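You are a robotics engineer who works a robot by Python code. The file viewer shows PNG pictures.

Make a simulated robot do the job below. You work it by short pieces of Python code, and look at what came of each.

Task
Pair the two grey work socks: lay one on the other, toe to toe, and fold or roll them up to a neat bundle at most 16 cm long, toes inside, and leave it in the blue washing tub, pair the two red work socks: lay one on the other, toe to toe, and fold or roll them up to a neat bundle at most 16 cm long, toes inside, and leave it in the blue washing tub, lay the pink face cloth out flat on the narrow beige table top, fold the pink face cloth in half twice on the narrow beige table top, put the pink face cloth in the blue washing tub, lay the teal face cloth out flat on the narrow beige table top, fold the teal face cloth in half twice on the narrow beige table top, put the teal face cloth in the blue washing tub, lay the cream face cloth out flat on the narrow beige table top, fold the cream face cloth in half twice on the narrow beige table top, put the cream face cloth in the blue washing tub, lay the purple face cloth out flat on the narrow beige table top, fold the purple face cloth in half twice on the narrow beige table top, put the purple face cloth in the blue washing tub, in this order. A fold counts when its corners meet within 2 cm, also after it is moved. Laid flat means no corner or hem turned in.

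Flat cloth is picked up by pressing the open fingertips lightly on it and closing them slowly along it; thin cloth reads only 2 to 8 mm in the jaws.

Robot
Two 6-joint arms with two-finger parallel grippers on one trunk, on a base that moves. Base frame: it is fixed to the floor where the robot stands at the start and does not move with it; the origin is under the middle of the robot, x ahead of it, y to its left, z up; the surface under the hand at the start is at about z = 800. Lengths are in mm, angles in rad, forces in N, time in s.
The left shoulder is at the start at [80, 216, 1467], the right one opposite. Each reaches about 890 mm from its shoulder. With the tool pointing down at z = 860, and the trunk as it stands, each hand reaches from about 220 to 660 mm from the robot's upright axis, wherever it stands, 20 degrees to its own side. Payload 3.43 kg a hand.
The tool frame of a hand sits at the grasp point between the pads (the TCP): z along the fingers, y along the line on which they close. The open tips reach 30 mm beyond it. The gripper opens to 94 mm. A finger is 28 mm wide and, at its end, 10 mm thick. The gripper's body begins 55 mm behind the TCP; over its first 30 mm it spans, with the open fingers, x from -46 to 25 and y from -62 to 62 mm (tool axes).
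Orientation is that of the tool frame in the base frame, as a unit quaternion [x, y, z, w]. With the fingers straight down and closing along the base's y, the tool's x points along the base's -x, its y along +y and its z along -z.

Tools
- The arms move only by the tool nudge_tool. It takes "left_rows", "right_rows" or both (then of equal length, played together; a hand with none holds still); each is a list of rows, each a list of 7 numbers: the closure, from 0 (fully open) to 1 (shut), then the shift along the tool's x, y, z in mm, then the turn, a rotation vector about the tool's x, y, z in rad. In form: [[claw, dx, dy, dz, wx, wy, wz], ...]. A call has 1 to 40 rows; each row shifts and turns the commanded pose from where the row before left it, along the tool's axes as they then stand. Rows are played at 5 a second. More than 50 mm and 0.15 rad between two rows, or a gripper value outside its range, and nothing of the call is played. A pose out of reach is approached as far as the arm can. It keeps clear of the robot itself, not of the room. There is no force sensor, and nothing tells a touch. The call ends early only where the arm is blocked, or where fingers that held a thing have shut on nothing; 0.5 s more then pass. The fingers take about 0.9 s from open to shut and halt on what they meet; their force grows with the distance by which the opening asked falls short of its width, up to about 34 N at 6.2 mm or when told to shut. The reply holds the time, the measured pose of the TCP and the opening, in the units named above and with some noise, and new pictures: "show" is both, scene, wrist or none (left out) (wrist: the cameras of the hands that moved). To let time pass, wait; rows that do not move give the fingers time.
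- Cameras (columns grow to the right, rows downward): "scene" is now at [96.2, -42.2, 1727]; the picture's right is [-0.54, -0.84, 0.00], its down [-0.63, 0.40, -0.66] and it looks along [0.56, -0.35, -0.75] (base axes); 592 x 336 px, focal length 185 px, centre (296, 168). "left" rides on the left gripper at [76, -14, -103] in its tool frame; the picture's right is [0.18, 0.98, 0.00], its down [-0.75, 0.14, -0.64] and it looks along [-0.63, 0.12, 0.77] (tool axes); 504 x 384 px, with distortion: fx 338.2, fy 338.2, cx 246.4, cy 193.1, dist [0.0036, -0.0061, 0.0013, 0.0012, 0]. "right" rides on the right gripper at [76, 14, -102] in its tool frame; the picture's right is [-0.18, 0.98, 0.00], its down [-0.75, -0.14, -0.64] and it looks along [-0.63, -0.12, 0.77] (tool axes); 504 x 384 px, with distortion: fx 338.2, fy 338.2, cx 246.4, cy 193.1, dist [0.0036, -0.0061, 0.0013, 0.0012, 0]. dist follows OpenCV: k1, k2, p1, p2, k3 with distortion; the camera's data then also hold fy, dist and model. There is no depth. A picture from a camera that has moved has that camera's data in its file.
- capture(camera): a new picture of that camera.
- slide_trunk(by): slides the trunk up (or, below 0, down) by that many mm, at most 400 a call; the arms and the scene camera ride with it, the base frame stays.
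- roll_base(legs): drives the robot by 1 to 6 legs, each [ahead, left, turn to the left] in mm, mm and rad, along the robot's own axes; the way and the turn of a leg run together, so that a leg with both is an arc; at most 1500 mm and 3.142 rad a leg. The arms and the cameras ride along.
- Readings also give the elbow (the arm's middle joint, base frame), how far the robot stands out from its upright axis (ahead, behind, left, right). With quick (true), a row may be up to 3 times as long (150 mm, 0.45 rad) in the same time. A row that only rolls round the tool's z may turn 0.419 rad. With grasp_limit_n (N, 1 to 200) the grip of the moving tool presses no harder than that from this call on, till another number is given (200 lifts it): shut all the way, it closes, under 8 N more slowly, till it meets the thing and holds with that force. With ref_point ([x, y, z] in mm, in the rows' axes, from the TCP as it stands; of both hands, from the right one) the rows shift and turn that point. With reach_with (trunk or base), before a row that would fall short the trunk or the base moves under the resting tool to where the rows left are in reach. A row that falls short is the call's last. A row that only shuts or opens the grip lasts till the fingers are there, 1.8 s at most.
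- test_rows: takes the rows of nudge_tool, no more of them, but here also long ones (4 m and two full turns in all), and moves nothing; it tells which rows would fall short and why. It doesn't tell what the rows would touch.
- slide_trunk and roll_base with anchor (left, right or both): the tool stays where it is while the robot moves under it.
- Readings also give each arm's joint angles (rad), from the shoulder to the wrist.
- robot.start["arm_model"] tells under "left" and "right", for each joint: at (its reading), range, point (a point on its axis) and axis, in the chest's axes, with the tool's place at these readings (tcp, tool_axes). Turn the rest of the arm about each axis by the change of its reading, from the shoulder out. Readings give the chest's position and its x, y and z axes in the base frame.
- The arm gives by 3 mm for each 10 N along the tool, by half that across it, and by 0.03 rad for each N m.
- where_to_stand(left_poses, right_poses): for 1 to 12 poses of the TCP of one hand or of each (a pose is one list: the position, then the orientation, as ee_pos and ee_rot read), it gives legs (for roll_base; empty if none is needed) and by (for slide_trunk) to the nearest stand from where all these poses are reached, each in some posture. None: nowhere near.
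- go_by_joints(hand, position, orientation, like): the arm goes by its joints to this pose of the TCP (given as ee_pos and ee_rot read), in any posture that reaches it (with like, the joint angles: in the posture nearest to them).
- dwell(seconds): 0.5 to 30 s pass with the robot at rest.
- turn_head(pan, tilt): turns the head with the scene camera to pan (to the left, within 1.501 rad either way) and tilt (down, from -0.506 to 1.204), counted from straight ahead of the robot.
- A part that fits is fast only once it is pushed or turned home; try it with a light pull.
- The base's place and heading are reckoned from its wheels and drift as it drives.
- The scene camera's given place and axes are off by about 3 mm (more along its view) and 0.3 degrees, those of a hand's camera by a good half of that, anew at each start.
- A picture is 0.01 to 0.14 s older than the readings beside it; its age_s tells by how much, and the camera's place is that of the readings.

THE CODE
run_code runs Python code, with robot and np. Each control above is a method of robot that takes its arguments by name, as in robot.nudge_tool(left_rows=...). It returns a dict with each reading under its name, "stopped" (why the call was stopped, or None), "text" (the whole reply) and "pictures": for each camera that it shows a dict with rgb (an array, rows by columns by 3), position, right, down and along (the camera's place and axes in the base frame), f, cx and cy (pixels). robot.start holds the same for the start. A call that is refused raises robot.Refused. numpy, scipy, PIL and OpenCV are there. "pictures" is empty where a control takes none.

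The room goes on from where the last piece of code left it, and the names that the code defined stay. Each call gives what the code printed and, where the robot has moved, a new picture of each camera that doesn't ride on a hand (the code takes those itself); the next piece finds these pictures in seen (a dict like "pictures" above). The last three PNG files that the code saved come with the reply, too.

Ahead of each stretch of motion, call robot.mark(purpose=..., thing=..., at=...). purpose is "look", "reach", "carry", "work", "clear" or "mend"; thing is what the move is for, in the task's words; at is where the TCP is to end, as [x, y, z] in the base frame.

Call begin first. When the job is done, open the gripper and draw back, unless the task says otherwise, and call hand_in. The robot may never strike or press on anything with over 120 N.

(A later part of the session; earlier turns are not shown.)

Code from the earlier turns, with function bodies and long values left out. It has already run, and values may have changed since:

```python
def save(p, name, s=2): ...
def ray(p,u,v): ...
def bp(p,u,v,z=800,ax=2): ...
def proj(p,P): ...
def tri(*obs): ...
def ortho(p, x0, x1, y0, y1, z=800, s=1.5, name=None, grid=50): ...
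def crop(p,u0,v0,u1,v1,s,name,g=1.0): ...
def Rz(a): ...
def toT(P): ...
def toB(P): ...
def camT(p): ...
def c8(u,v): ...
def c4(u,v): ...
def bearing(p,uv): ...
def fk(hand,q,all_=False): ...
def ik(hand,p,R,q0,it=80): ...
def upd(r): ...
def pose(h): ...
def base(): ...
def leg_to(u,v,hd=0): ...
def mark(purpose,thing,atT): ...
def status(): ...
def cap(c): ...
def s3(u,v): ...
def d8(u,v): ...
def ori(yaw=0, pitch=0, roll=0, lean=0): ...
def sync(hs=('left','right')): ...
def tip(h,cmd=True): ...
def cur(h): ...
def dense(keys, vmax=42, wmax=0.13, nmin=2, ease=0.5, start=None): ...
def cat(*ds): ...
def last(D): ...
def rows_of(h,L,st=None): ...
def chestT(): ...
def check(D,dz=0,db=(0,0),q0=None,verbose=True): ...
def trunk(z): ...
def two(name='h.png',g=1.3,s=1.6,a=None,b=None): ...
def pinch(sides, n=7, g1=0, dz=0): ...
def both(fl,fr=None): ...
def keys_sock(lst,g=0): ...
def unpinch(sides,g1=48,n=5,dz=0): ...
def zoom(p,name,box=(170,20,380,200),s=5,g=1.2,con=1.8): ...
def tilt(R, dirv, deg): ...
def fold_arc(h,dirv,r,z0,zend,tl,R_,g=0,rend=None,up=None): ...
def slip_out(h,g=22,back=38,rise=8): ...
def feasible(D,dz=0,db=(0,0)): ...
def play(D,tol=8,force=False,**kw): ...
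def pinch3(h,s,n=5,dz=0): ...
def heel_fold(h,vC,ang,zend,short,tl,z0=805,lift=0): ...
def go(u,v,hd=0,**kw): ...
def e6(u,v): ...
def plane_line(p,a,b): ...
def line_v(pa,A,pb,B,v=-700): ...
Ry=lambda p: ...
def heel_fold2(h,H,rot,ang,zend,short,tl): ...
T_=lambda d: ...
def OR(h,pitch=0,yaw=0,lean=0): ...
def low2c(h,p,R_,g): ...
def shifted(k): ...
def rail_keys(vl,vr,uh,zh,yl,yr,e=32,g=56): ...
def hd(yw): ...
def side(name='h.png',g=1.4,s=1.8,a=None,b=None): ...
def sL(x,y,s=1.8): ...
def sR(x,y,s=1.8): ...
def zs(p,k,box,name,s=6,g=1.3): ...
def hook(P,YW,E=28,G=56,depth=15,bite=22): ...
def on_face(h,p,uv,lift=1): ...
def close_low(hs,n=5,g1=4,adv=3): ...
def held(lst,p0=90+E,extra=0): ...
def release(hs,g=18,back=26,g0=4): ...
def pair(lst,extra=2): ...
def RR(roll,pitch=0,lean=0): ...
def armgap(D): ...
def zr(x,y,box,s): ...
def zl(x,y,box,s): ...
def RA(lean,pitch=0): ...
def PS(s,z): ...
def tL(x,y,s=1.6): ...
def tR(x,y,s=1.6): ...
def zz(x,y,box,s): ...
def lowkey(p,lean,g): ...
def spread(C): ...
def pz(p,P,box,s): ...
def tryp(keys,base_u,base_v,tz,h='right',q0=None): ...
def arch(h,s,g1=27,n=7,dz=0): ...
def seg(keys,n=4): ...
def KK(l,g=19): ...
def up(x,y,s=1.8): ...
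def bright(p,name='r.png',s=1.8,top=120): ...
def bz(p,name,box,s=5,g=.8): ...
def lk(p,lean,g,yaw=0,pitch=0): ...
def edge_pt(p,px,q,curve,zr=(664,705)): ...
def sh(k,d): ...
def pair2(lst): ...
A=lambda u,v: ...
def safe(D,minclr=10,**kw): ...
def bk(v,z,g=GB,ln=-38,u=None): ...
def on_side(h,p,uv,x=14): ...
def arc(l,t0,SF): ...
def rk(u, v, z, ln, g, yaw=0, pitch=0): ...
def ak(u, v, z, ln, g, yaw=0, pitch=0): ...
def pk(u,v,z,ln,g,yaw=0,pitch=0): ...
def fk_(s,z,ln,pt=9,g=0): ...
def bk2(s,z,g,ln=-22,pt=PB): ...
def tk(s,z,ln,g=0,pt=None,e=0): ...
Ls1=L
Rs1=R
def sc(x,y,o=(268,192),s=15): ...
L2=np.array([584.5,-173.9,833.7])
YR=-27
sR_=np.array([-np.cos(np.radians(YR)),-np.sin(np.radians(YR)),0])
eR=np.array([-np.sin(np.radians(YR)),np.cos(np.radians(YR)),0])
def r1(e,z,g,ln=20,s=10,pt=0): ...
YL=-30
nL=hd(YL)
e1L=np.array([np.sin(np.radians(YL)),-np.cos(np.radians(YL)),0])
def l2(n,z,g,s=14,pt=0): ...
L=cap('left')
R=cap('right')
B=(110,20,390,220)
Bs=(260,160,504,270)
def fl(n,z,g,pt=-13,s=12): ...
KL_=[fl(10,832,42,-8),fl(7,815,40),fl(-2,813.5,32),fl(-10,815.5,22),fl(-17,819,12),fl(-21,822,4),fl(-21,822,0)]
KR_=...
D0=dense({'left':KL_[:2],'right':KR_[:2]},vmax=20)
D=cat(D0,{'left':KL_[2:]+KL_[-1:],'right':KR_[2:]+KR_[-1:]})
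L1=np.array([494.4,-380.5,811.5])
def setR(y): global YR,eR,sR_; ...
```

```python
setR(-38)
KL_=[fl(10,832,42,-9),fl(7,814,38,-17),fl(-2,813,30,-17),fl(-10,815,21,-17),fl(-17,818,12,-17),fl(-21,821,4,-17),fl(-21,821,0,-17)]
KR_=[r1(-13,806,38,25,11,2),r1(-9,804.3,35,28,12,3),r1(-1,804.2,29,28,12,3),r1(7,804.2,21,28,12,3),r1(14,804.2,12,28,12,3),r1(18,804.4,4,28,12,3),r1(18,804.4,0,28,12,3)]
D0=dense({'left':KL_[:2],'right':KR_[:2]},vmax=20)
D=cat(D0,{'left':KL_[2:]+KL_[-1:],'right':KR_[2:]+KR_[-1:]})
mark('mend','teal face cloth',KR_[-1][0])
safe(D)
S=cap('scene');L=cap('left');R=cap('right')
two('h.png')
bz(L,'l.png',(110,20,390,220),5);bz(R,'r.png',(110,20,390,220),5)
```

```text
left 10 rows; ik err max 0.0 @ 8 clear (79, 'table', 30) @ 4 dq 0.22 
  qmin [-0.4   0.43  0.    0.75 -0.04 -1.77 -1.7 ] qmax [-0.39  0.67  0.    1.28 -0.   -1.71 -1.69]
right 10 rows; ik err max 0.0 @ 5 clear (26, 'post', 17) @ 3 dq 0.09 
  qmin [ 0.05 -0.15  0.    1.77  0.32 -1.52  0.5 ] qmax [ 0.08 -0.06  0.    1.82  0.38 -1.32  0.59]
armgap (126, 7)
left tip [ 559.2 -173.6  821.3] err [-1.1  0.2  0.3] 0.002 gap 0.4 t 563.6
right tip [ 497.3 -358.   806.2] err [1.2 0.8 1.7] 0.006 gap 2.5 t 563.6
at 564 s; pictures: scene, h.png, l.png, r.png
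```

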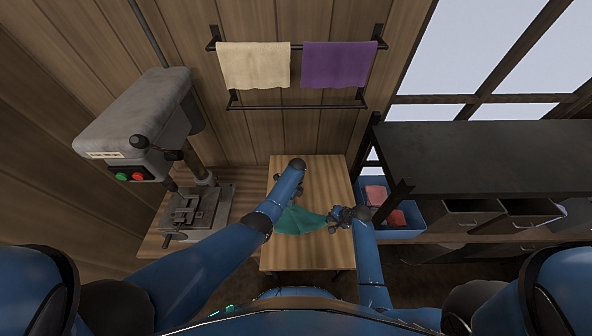

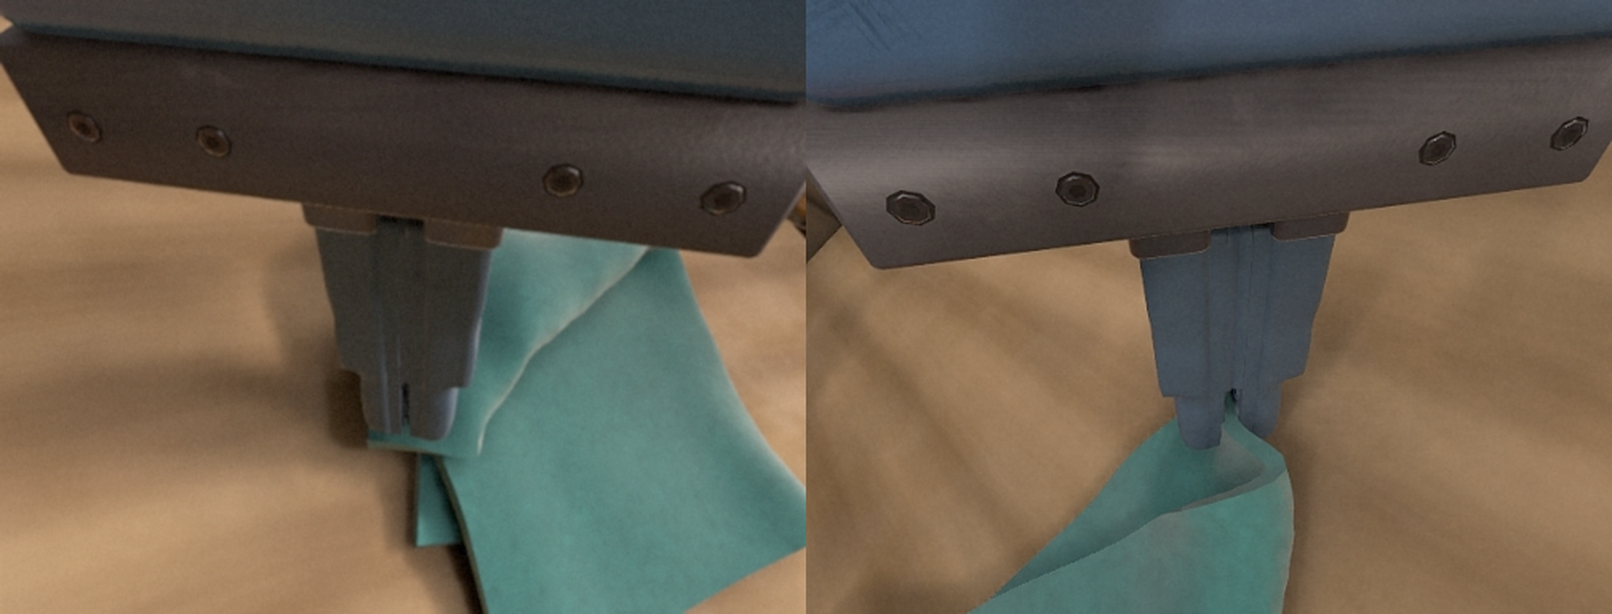

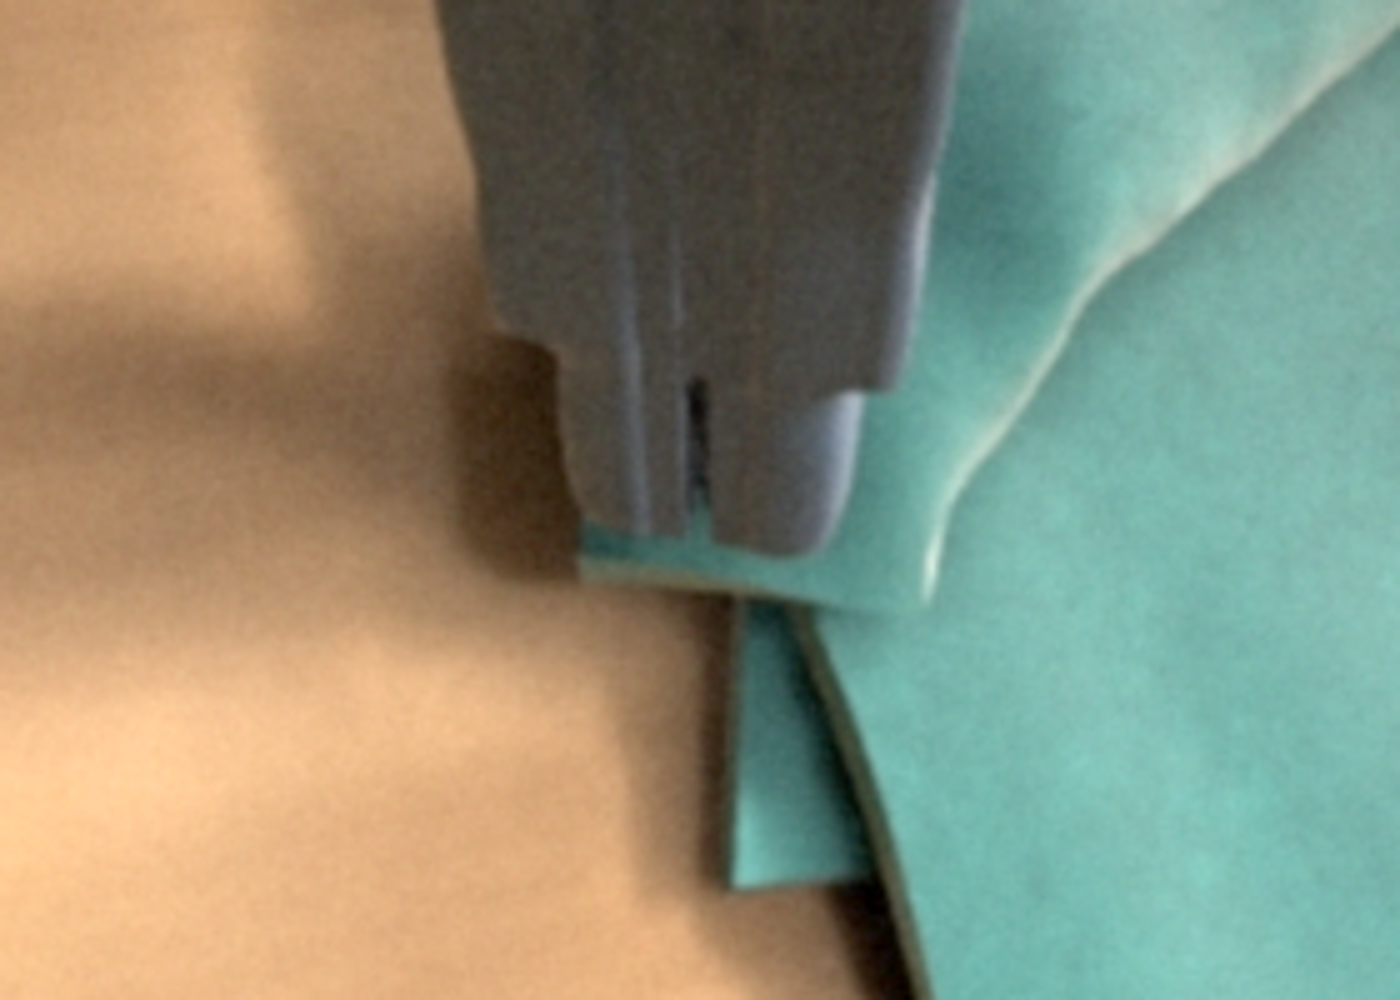

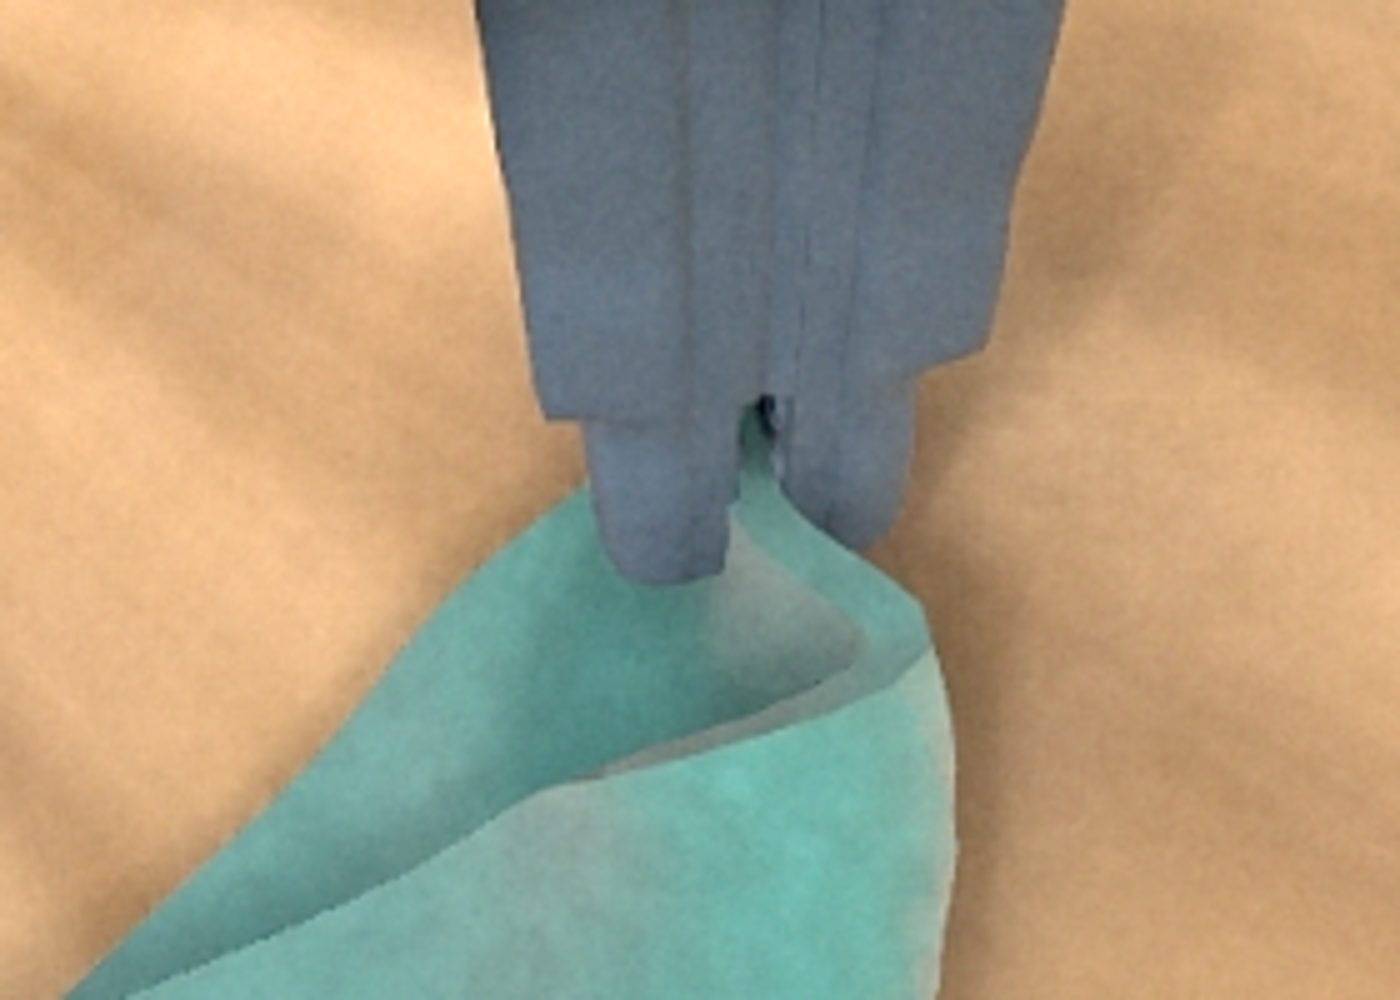

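```python
mark('mend','teal face cloth',fl(14,826,72,-17)[0])
D=dense({'left':[fl(-18,835,14,-17),fl(4,838,50,-17),fl(16,826,72,-17)]},vmax=25)
safe(D)
L=cap('left');bz(L,'l.png',(90,20,390,220),5)
```

```text
left 4 rows; ik err max 0.0 @ 2 clear (96, 'table', 30) @ 0 dq 0.04 
  qmin [-0.4   0.59  0.    0.89 -0.04 -1.84 -1.69] qmax [-0.4   0.62  0.    0.95 -0.04 -1.81 -1.69]
armgap (129, 0)
left tip [ 561.8 -175.4  836.8] err [-0.9 -0.3  0.3] 0.005 gap 71.6 t 564.7
at 565 s; pictures: scene, l.png
```

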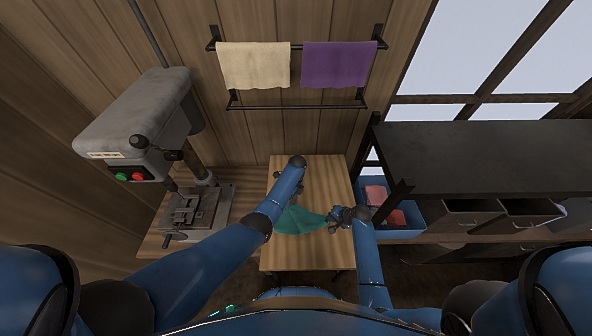

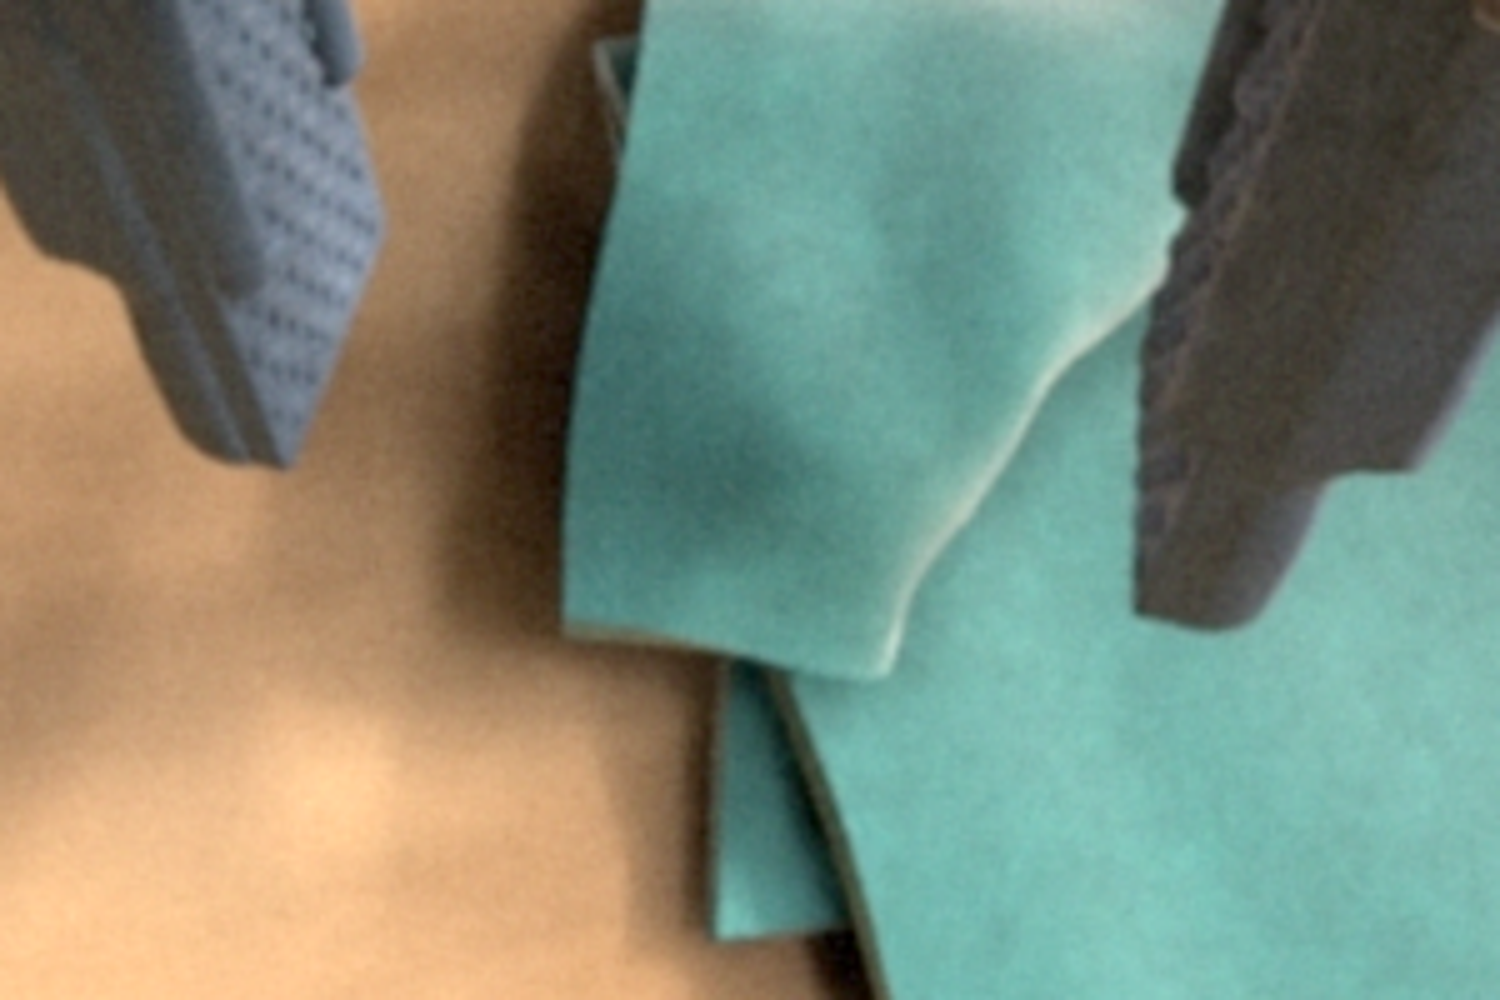

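```python
La=L;B2=(90,20,390,220)
D=dense({'left':[fl(8,807,72,-17)]},vmax=20)
safe(D)
L=cap('left');bz(L,'l.png',B2,5)
```

```text
left 3 rows; ik err max 0.0 @ 2 clear (79, 'table', 30) @ 2 dq 0.02 
  qmin [-0.4   0.6   0.    0.87 -0.04 -1.79 -1.69] qmax [-0.4   0.61  0.    0.89 -0.04 -1.76 -1.69]
armgap (128, 2)
left tip [ 555.2 -171.4  818.1] err [-0.6 -0.3  0.6] 0.006 gap 71.6 t 565.8
at 566 s; pictures: scene, l.png
```

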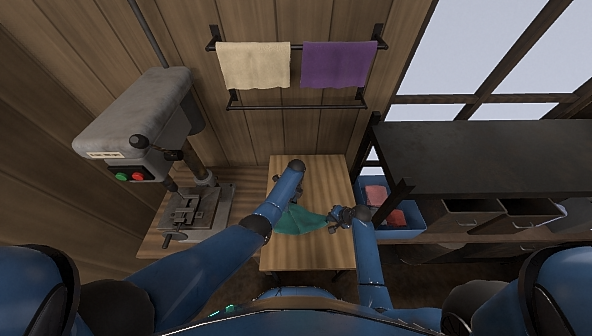

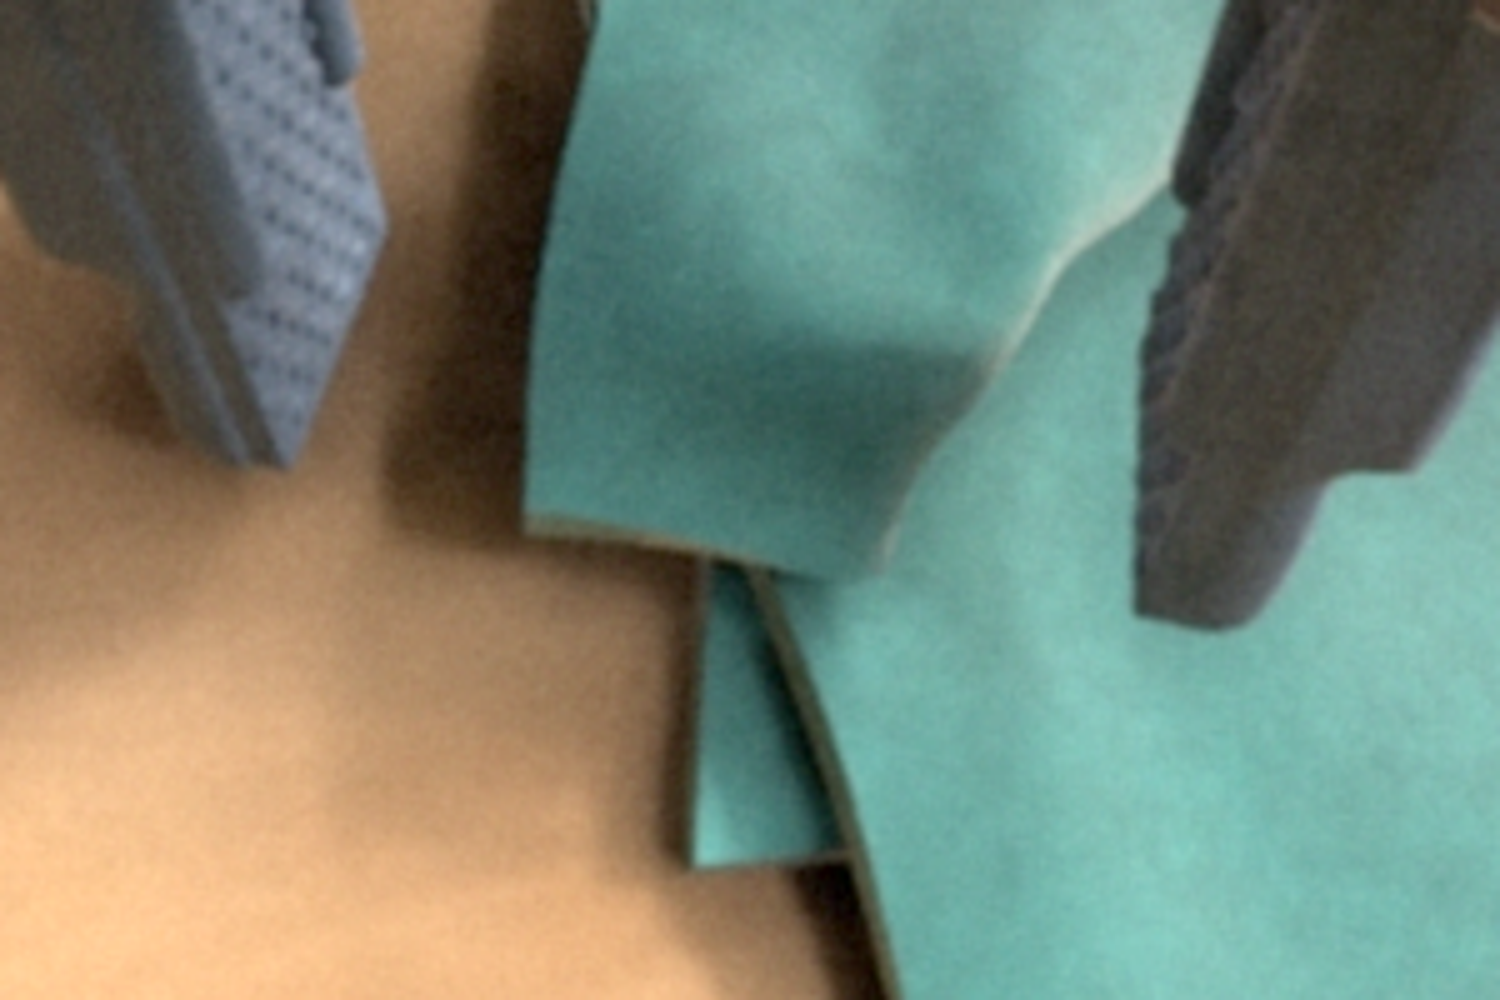

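```python
def ns(P): d=P-L2;return (round(d@nL,1),round(d@e1L,1),round(P[2],1))
for a,b in[((565,630),(526,522)),((885,675),(885,574)),((718,938),(695,866))]:
    P,e=tri((La,*zz(*a,B2,5)),(L,*zz(*b,B2,5)));print(P.round(1),ns(P),e)
for px in[(710,570),(760,570)]: print([ns(bp(L,*zz(*px,B2,5),z)) for z in(803,810)])
print(ns(bp(La,*zz(597,45,B2,5),804)))
```

```text
[ 575.1 -164.8  820.5] (np.float64(-12.7), np.float64(-3.2), np.float64(820.5)) [array([-0.1,  0. ]), array([ 0.1, -0. ])]
[ 547.7 -152.7  824. ] (np.float64(-42.5), np.float64(0.1), np.float64(824.0)) [array([-0.4, -0. ]), array([0.5, 0. ])]
[ 564.1 -137.9  804.7] (np.float64(-35.6), np.float64(-21.0), np.float64(804.7)) [array([ 0.1, -0.1]), array([-0.1,  0. ])]
[(np.float64(-32.2), np.float64(5.8), np.float64(803.0)), (np.float64(-30.8), np.float64(2.5), np.float64(810.0))]
[(np.float64(-37.0), np.float64(7.3), np.float64(803.0)), (np.float64(-35.3), np.float64(3.9), np.float64(810.0))]
(np.float64(-0.3), np.float64(79.1), np.float64(804.0))
at 566 s; pictures: none, as the robot has not moved
```

```python
KL_=[fl(-6,805,72,-17,11),fl(-16,805,72,-17,11),fl(-20,813,64,-17,11),fl(-26,821,46,-17,11),fl(-30,825,26,-17,11),fl(-32,827,12,-17,11),fl(-32,827,4,-17,11),fl(-32,827,0,-17,11)]
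safe({'left':KL_+KL_[-1:]})
L=cap('left');bz(L,'l.png',B2,5)
```

```text
left 9 rows; ik err max 0.0 @ 3 clear (77, 'table', 30) @ 0 dq 0.06 
  qmin [-0.4   0.5   0.    0.95 -0.04 -1.86 -1.7 ] qmax [-0.39  0.57  0.    1.06 -0.04 -1.79 -1.7 ]
armgap (129, 7)
left tip [ 550.8 -167.2  827.7] err [-0.6  0.1  0.7] 0.006 gap 7.2 t 567.9
at 568 s; pictures: scene, l.png
```

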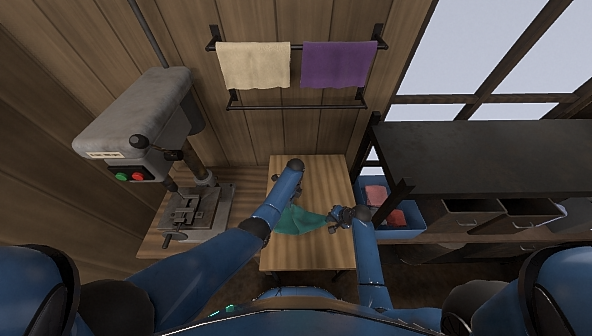

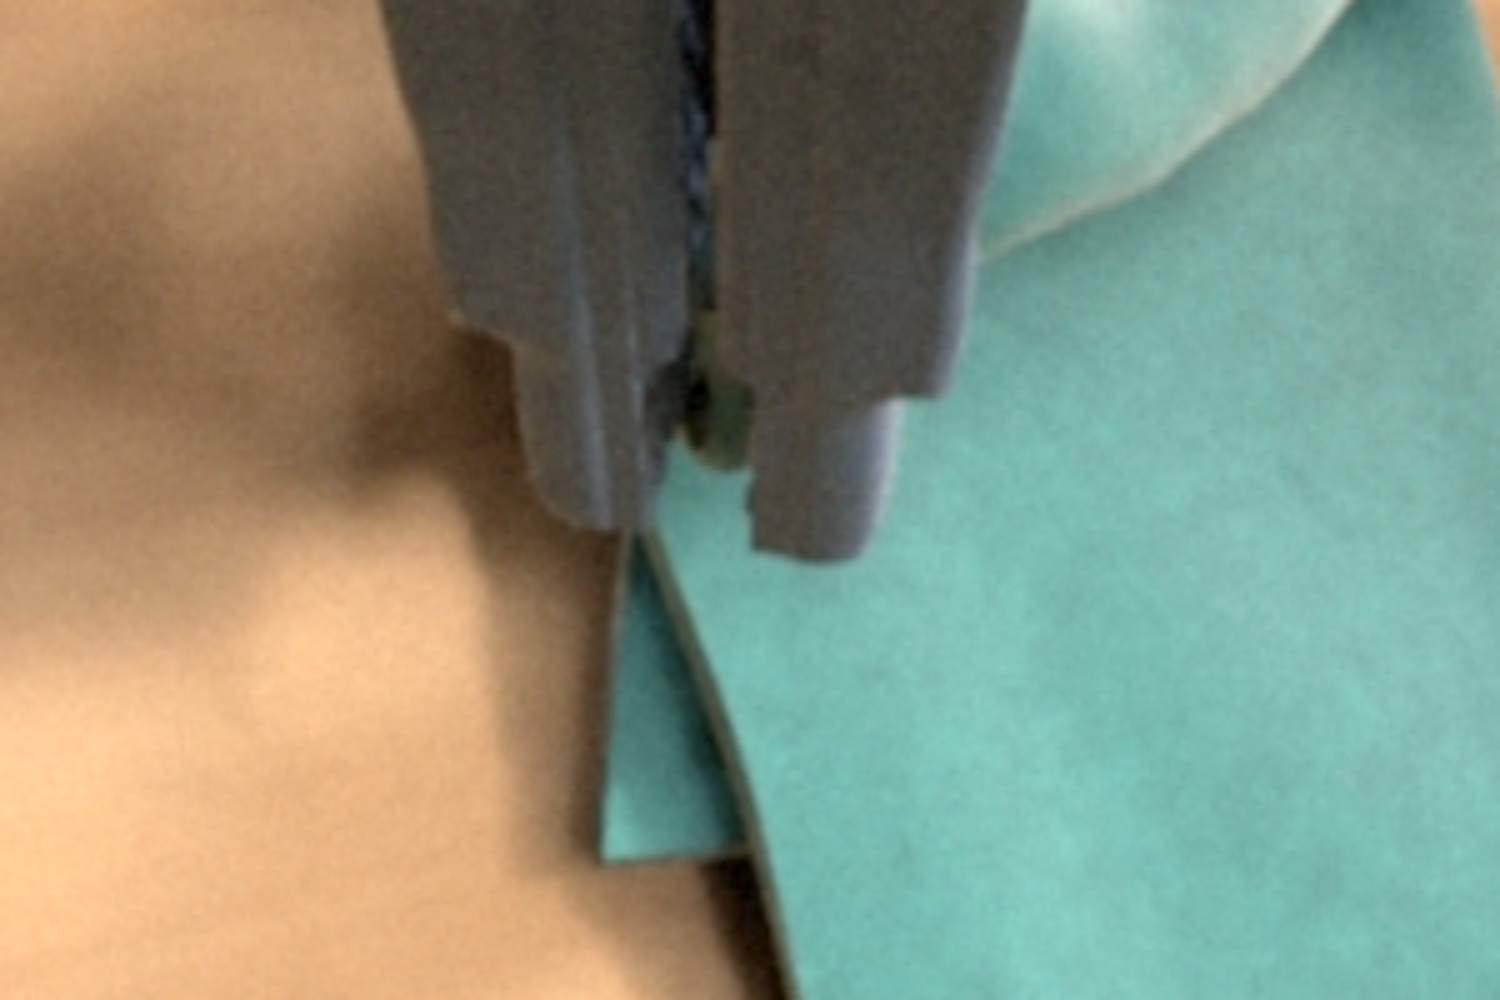

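```python
ims=[cap('left') for i in range(6)];Lm=dict(ims[0]);Lm['rgb']=np.mean([i['rgb'] for i in ims],0)
bz(Lm,'l.png',(215,105,285,185),14,g=.55)
R=cap('right');two('h.png',a=L,b=R)
S=cap('scene');crop(S,258,172,360,245,12,'s.png',1.3)
t,R_=pose('left');tp=t+30*R_[:,2]
for x in(14,7,0,-7,-14): print(x,[pz(L,tp+R_@[x,0,-z],(215,105,285,185),14).tolist() for z in(0,10,20,30)])
```

```text
14 [[434.0, 1085.0], [427.0, 929.0], [421.0, 754.0], [413.0, 557.0]]
7 [[478.0, 881.0], [474.0, 718.0], [470.0, 537.0], [466.0, 333.0]]
0 [[520.0, 688.0], [518.0, 520.0], [517.0, 333.0], [516.0, 125.0]]
-7 [[559.0, 506.0], [560.0, 334.0], [561.0, 143.0], [562.0, -70.0]]
-14 [[596.0, 334.0], [599.0, 158.0], [602.0, -36.0], [605.0, -252.0]]
at 568 s; pictures: l.png, h.png, s.png
```

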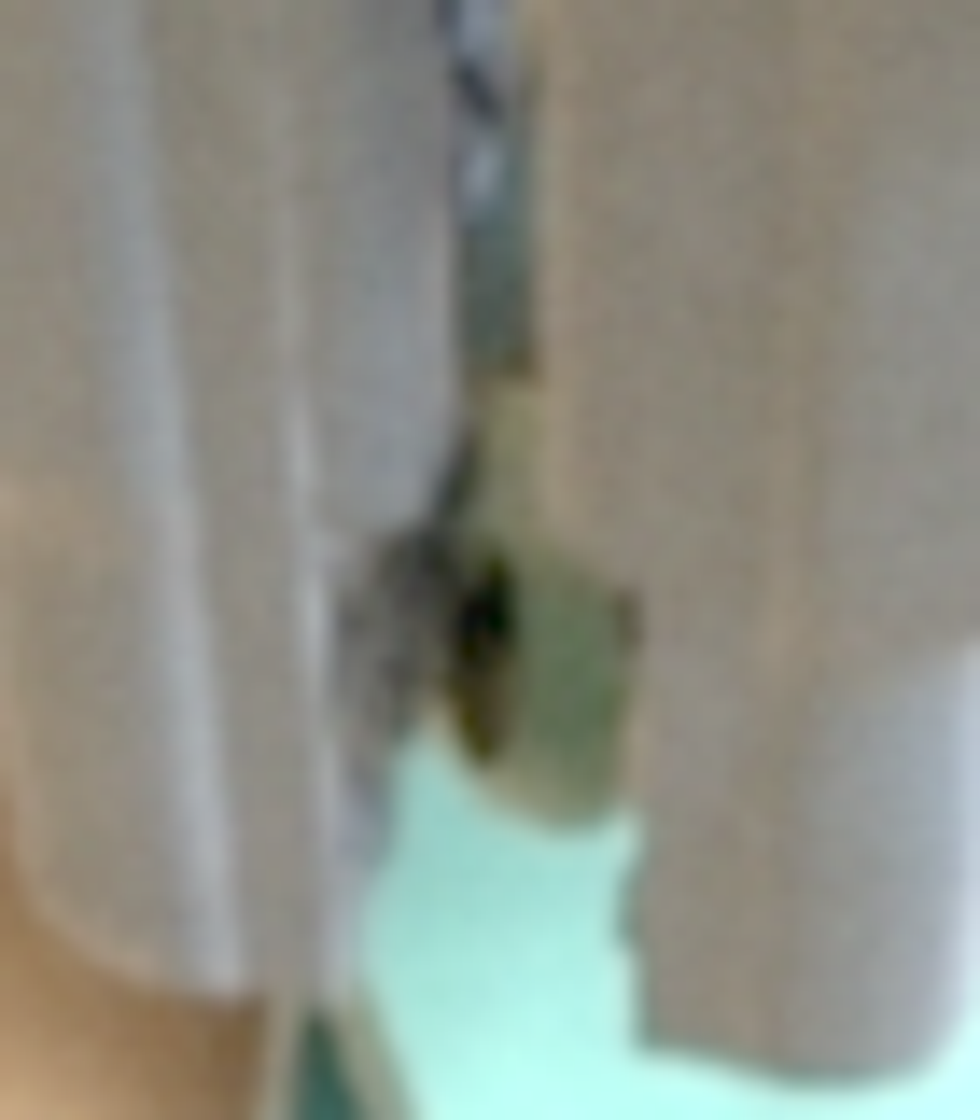

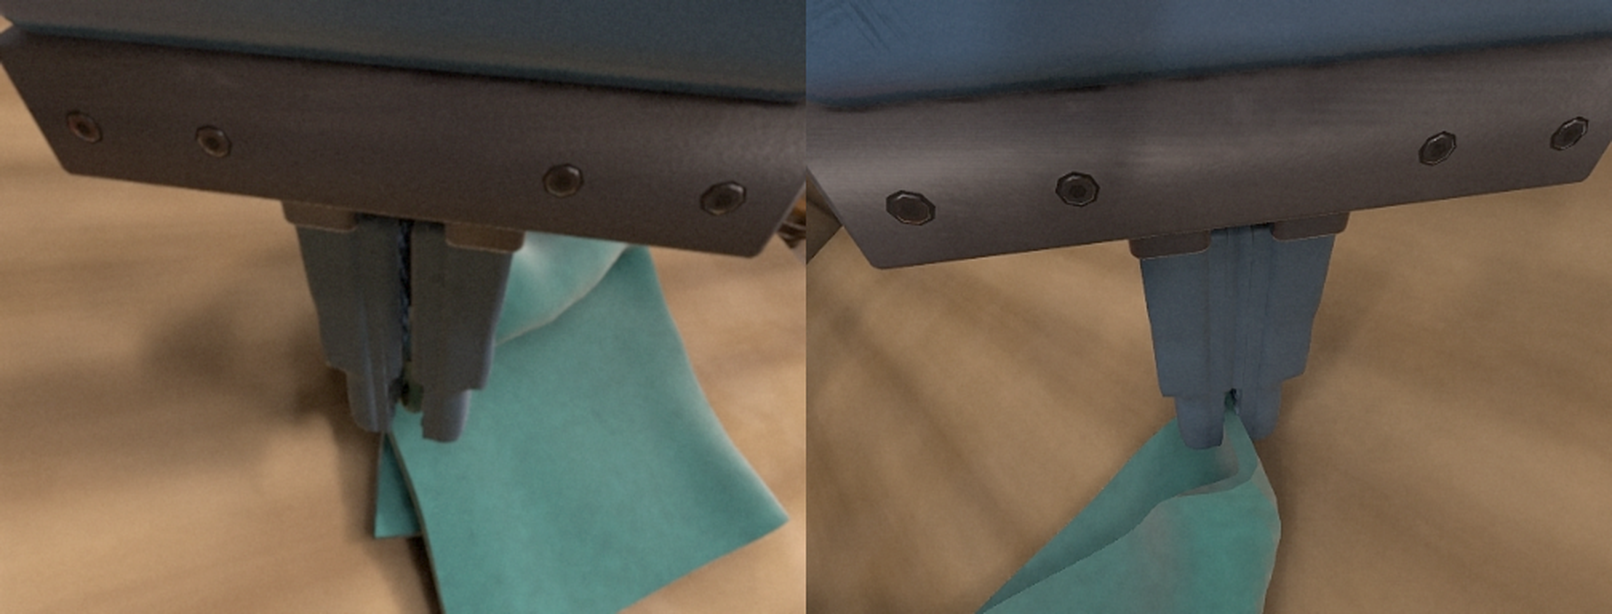

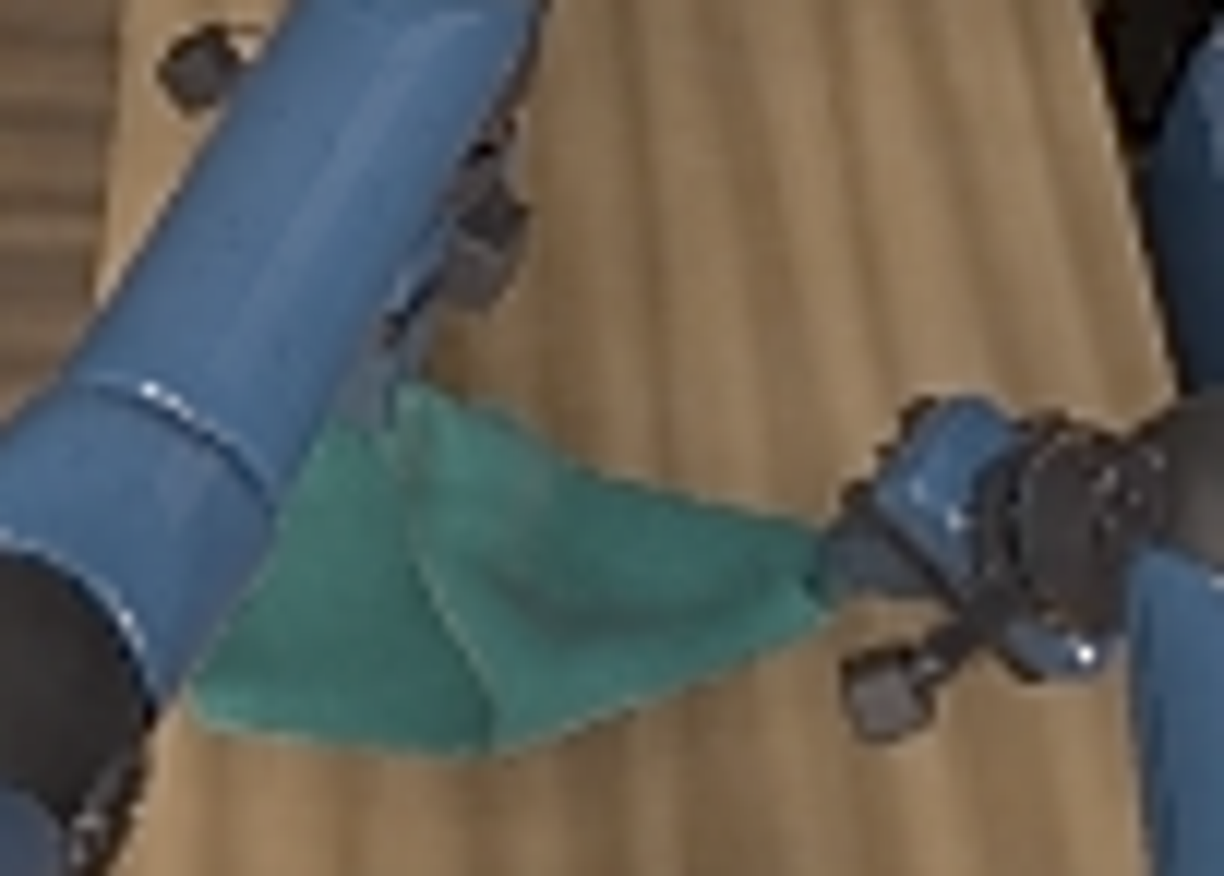

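```python
t0,R0l,_=cur('left')
def ml(dz,ln,g,dn=0): return (t0+[0,0,dz]+nL*dn-R0l[:,0]*2*(-ln/15),OR('left',-17,YL,ln),g)
Ls=[ml(0,0,15),ml(0,0,15),ml(3,-5,15,1),ml(6,-10,15,2),ml(9,-15,15,3),ml(9,-15,15,3)]
safe({'left':Ls})
L=cap('left');bz(L,'l.png',(170,60,330,200),8,g=.65)
```

```text
left 6 rows; ik err max 0.0 @ 0 clear (88, 'table', 24) @ 0 dq 0.07 
  qmin [-0.4   0.57  0.    0.86 -0.04 -1.83 -1.82] qmax [-0.3   0.62  0.    0.95  0.18 -1.81 -1.7 ]
armgap (129, 0)
left tip [ 552.2 -170.5  836.3] err [-0.9  0.2  0.4] 0.007 gap 15.1 t 569.7
at 570 s; pictures: scene, l.png
```

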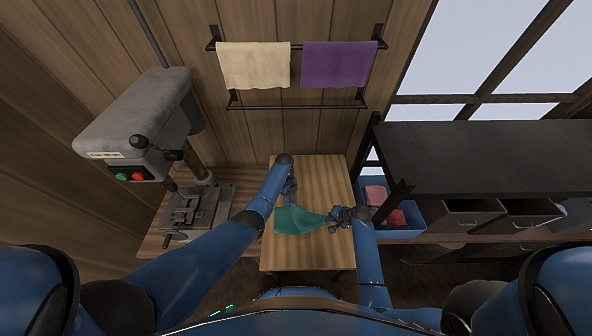

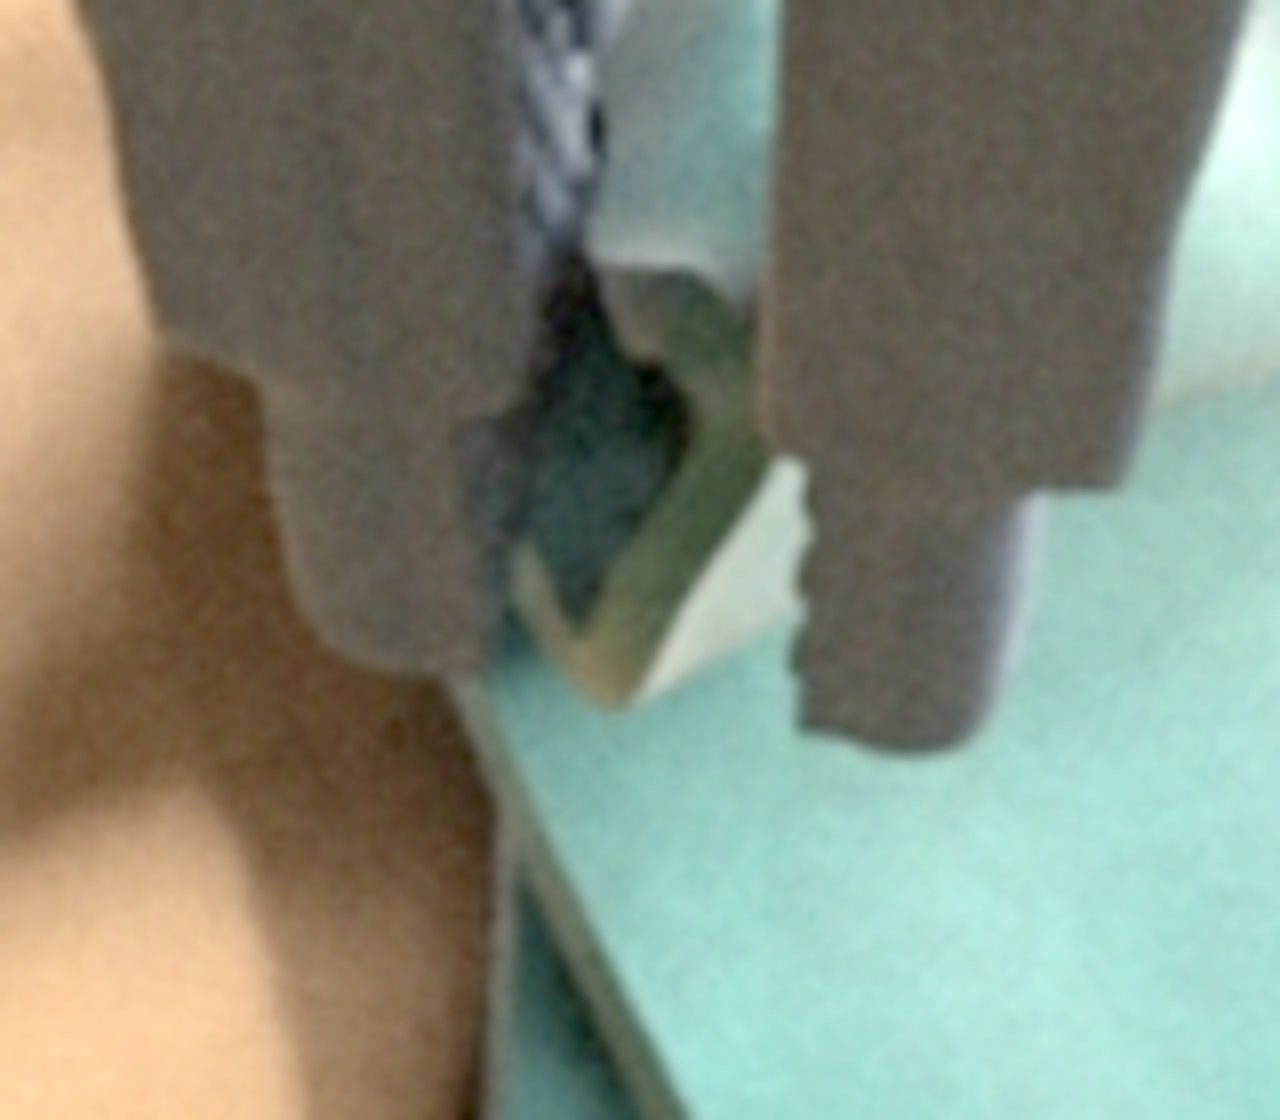

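```python
t0,R0l,_=cur('left')
Ls=[(t0-R0l[:,0]*3+nL*.5,R0l,15),(t0-R0l[:,0]*4-nL*1+[0,0,1],R0l,10),(t0-R0l[:,0]*4-nL*2+[0,0,2],R0l,5),(t0-R0l[:,0]*4-nL*2+[0,0,2],R0l,0)]
safe({'left':Ls+Ls[-1:]})
L=cap('left');bz(L,'l.png',(170,60,330,200),8,g=.65)
```

```text
left 5 rows; ik err max 0.0 @ 0 clear (89, 'table', 30) @ 0 dq 0.02 
  qmin [-0.3   0.61  0.    0.87  0.19 -1.85 -1.81] qmax [-0.3   0.62  0.    0.9   0.19 -1.84 -1.81]
armgap (149, 1)
left tip [ 548.8 -173.3  839.8] err [-0.4 -0.2  0.8] 0.003 gap 4.3 t 571.0
at 571 s; pictures: scene, l.png
```

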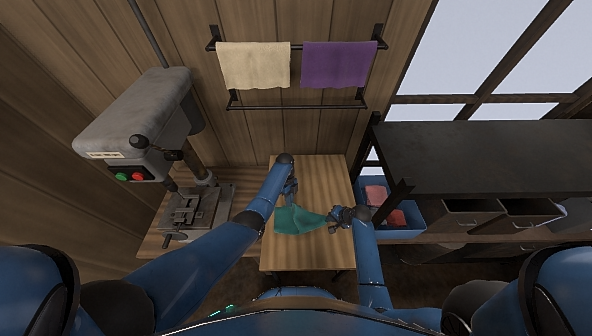

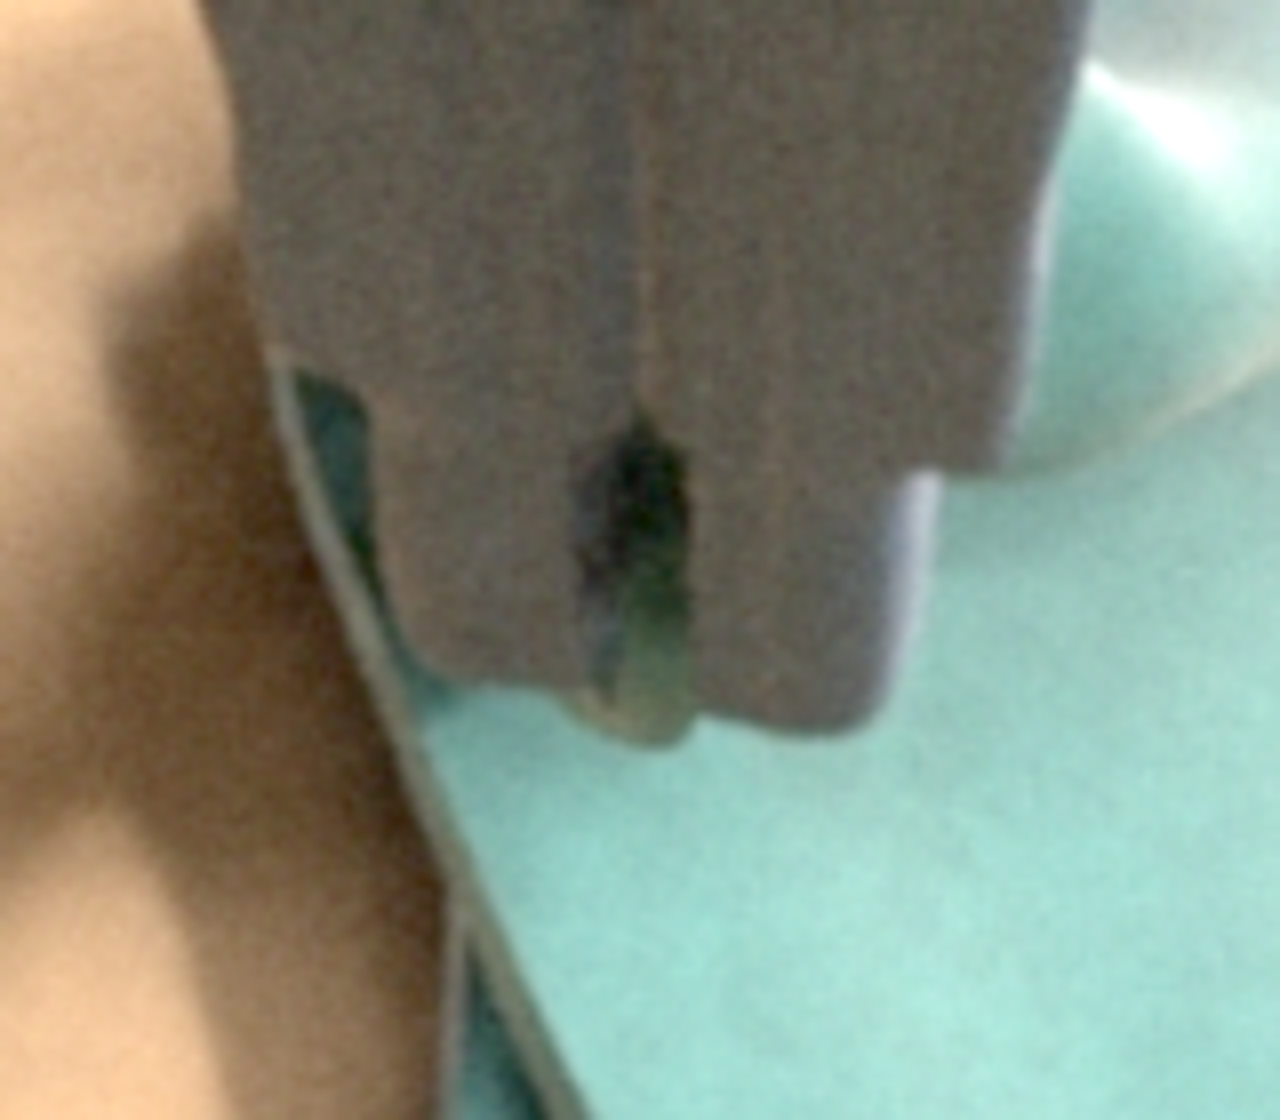

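```python
def kk(u,v,z,p,yw=0,ln=0,g=0): return (np.array([u,v,z],float),OR('left',p,yw,ln),g)
K={'left':[kk(545,-140,885,2,-20,-13),kk(540,-85,965,25,-7,-10),kk(545,-47,1075,48,0,-8)],'right':[kk(500,-345,860,28,30),kk(515,-318,955,33,10),kk(545,-295,1075,48,0)]}
D=dense(K,vmax=32)
mark('mend','teal face cloth',K['left'][-1][0])
safe(D)
S=cap('scene');L=cap('left');R=cap('right')
two('h.png');crop(S,230,130,380,260,8,'s.png',1.3)
```

```text
left 12 rows; ik err max 0.0 @ 2 clear (75, 'lever', 32) @ 11 dq 0.23 
  qmin [-0.29 -0.06  0.    1.04 -0.01 -1.88 -1.77] qmax [-0.12  0.54  0.    2.44  0.24 -1.53 -1.38]
right 12 rows; ik err max 0.0 @ 5 clear (40, 'post', 17) @ 0 dq 0.18 
  qmin [-0.46 -0.17  0.    1.8  -0.33 -1.59  0.68] qmax [ 0.03  0.01  0.    2.36  0.35 -1.32  1.88]
armgap (112, 11)
left tip [ 544.1  -47.5 1075.6] err [-0.9 -0.4  0.5] 0.005 gap 4.3 t 573.8
right tip [ 544.4 -295.6 1074.6] err [-0.6 -0.6 -0.5] 0.002 gap 2.5 t 573.8
at 574 s; pictures: scene, h.png, s.png
```

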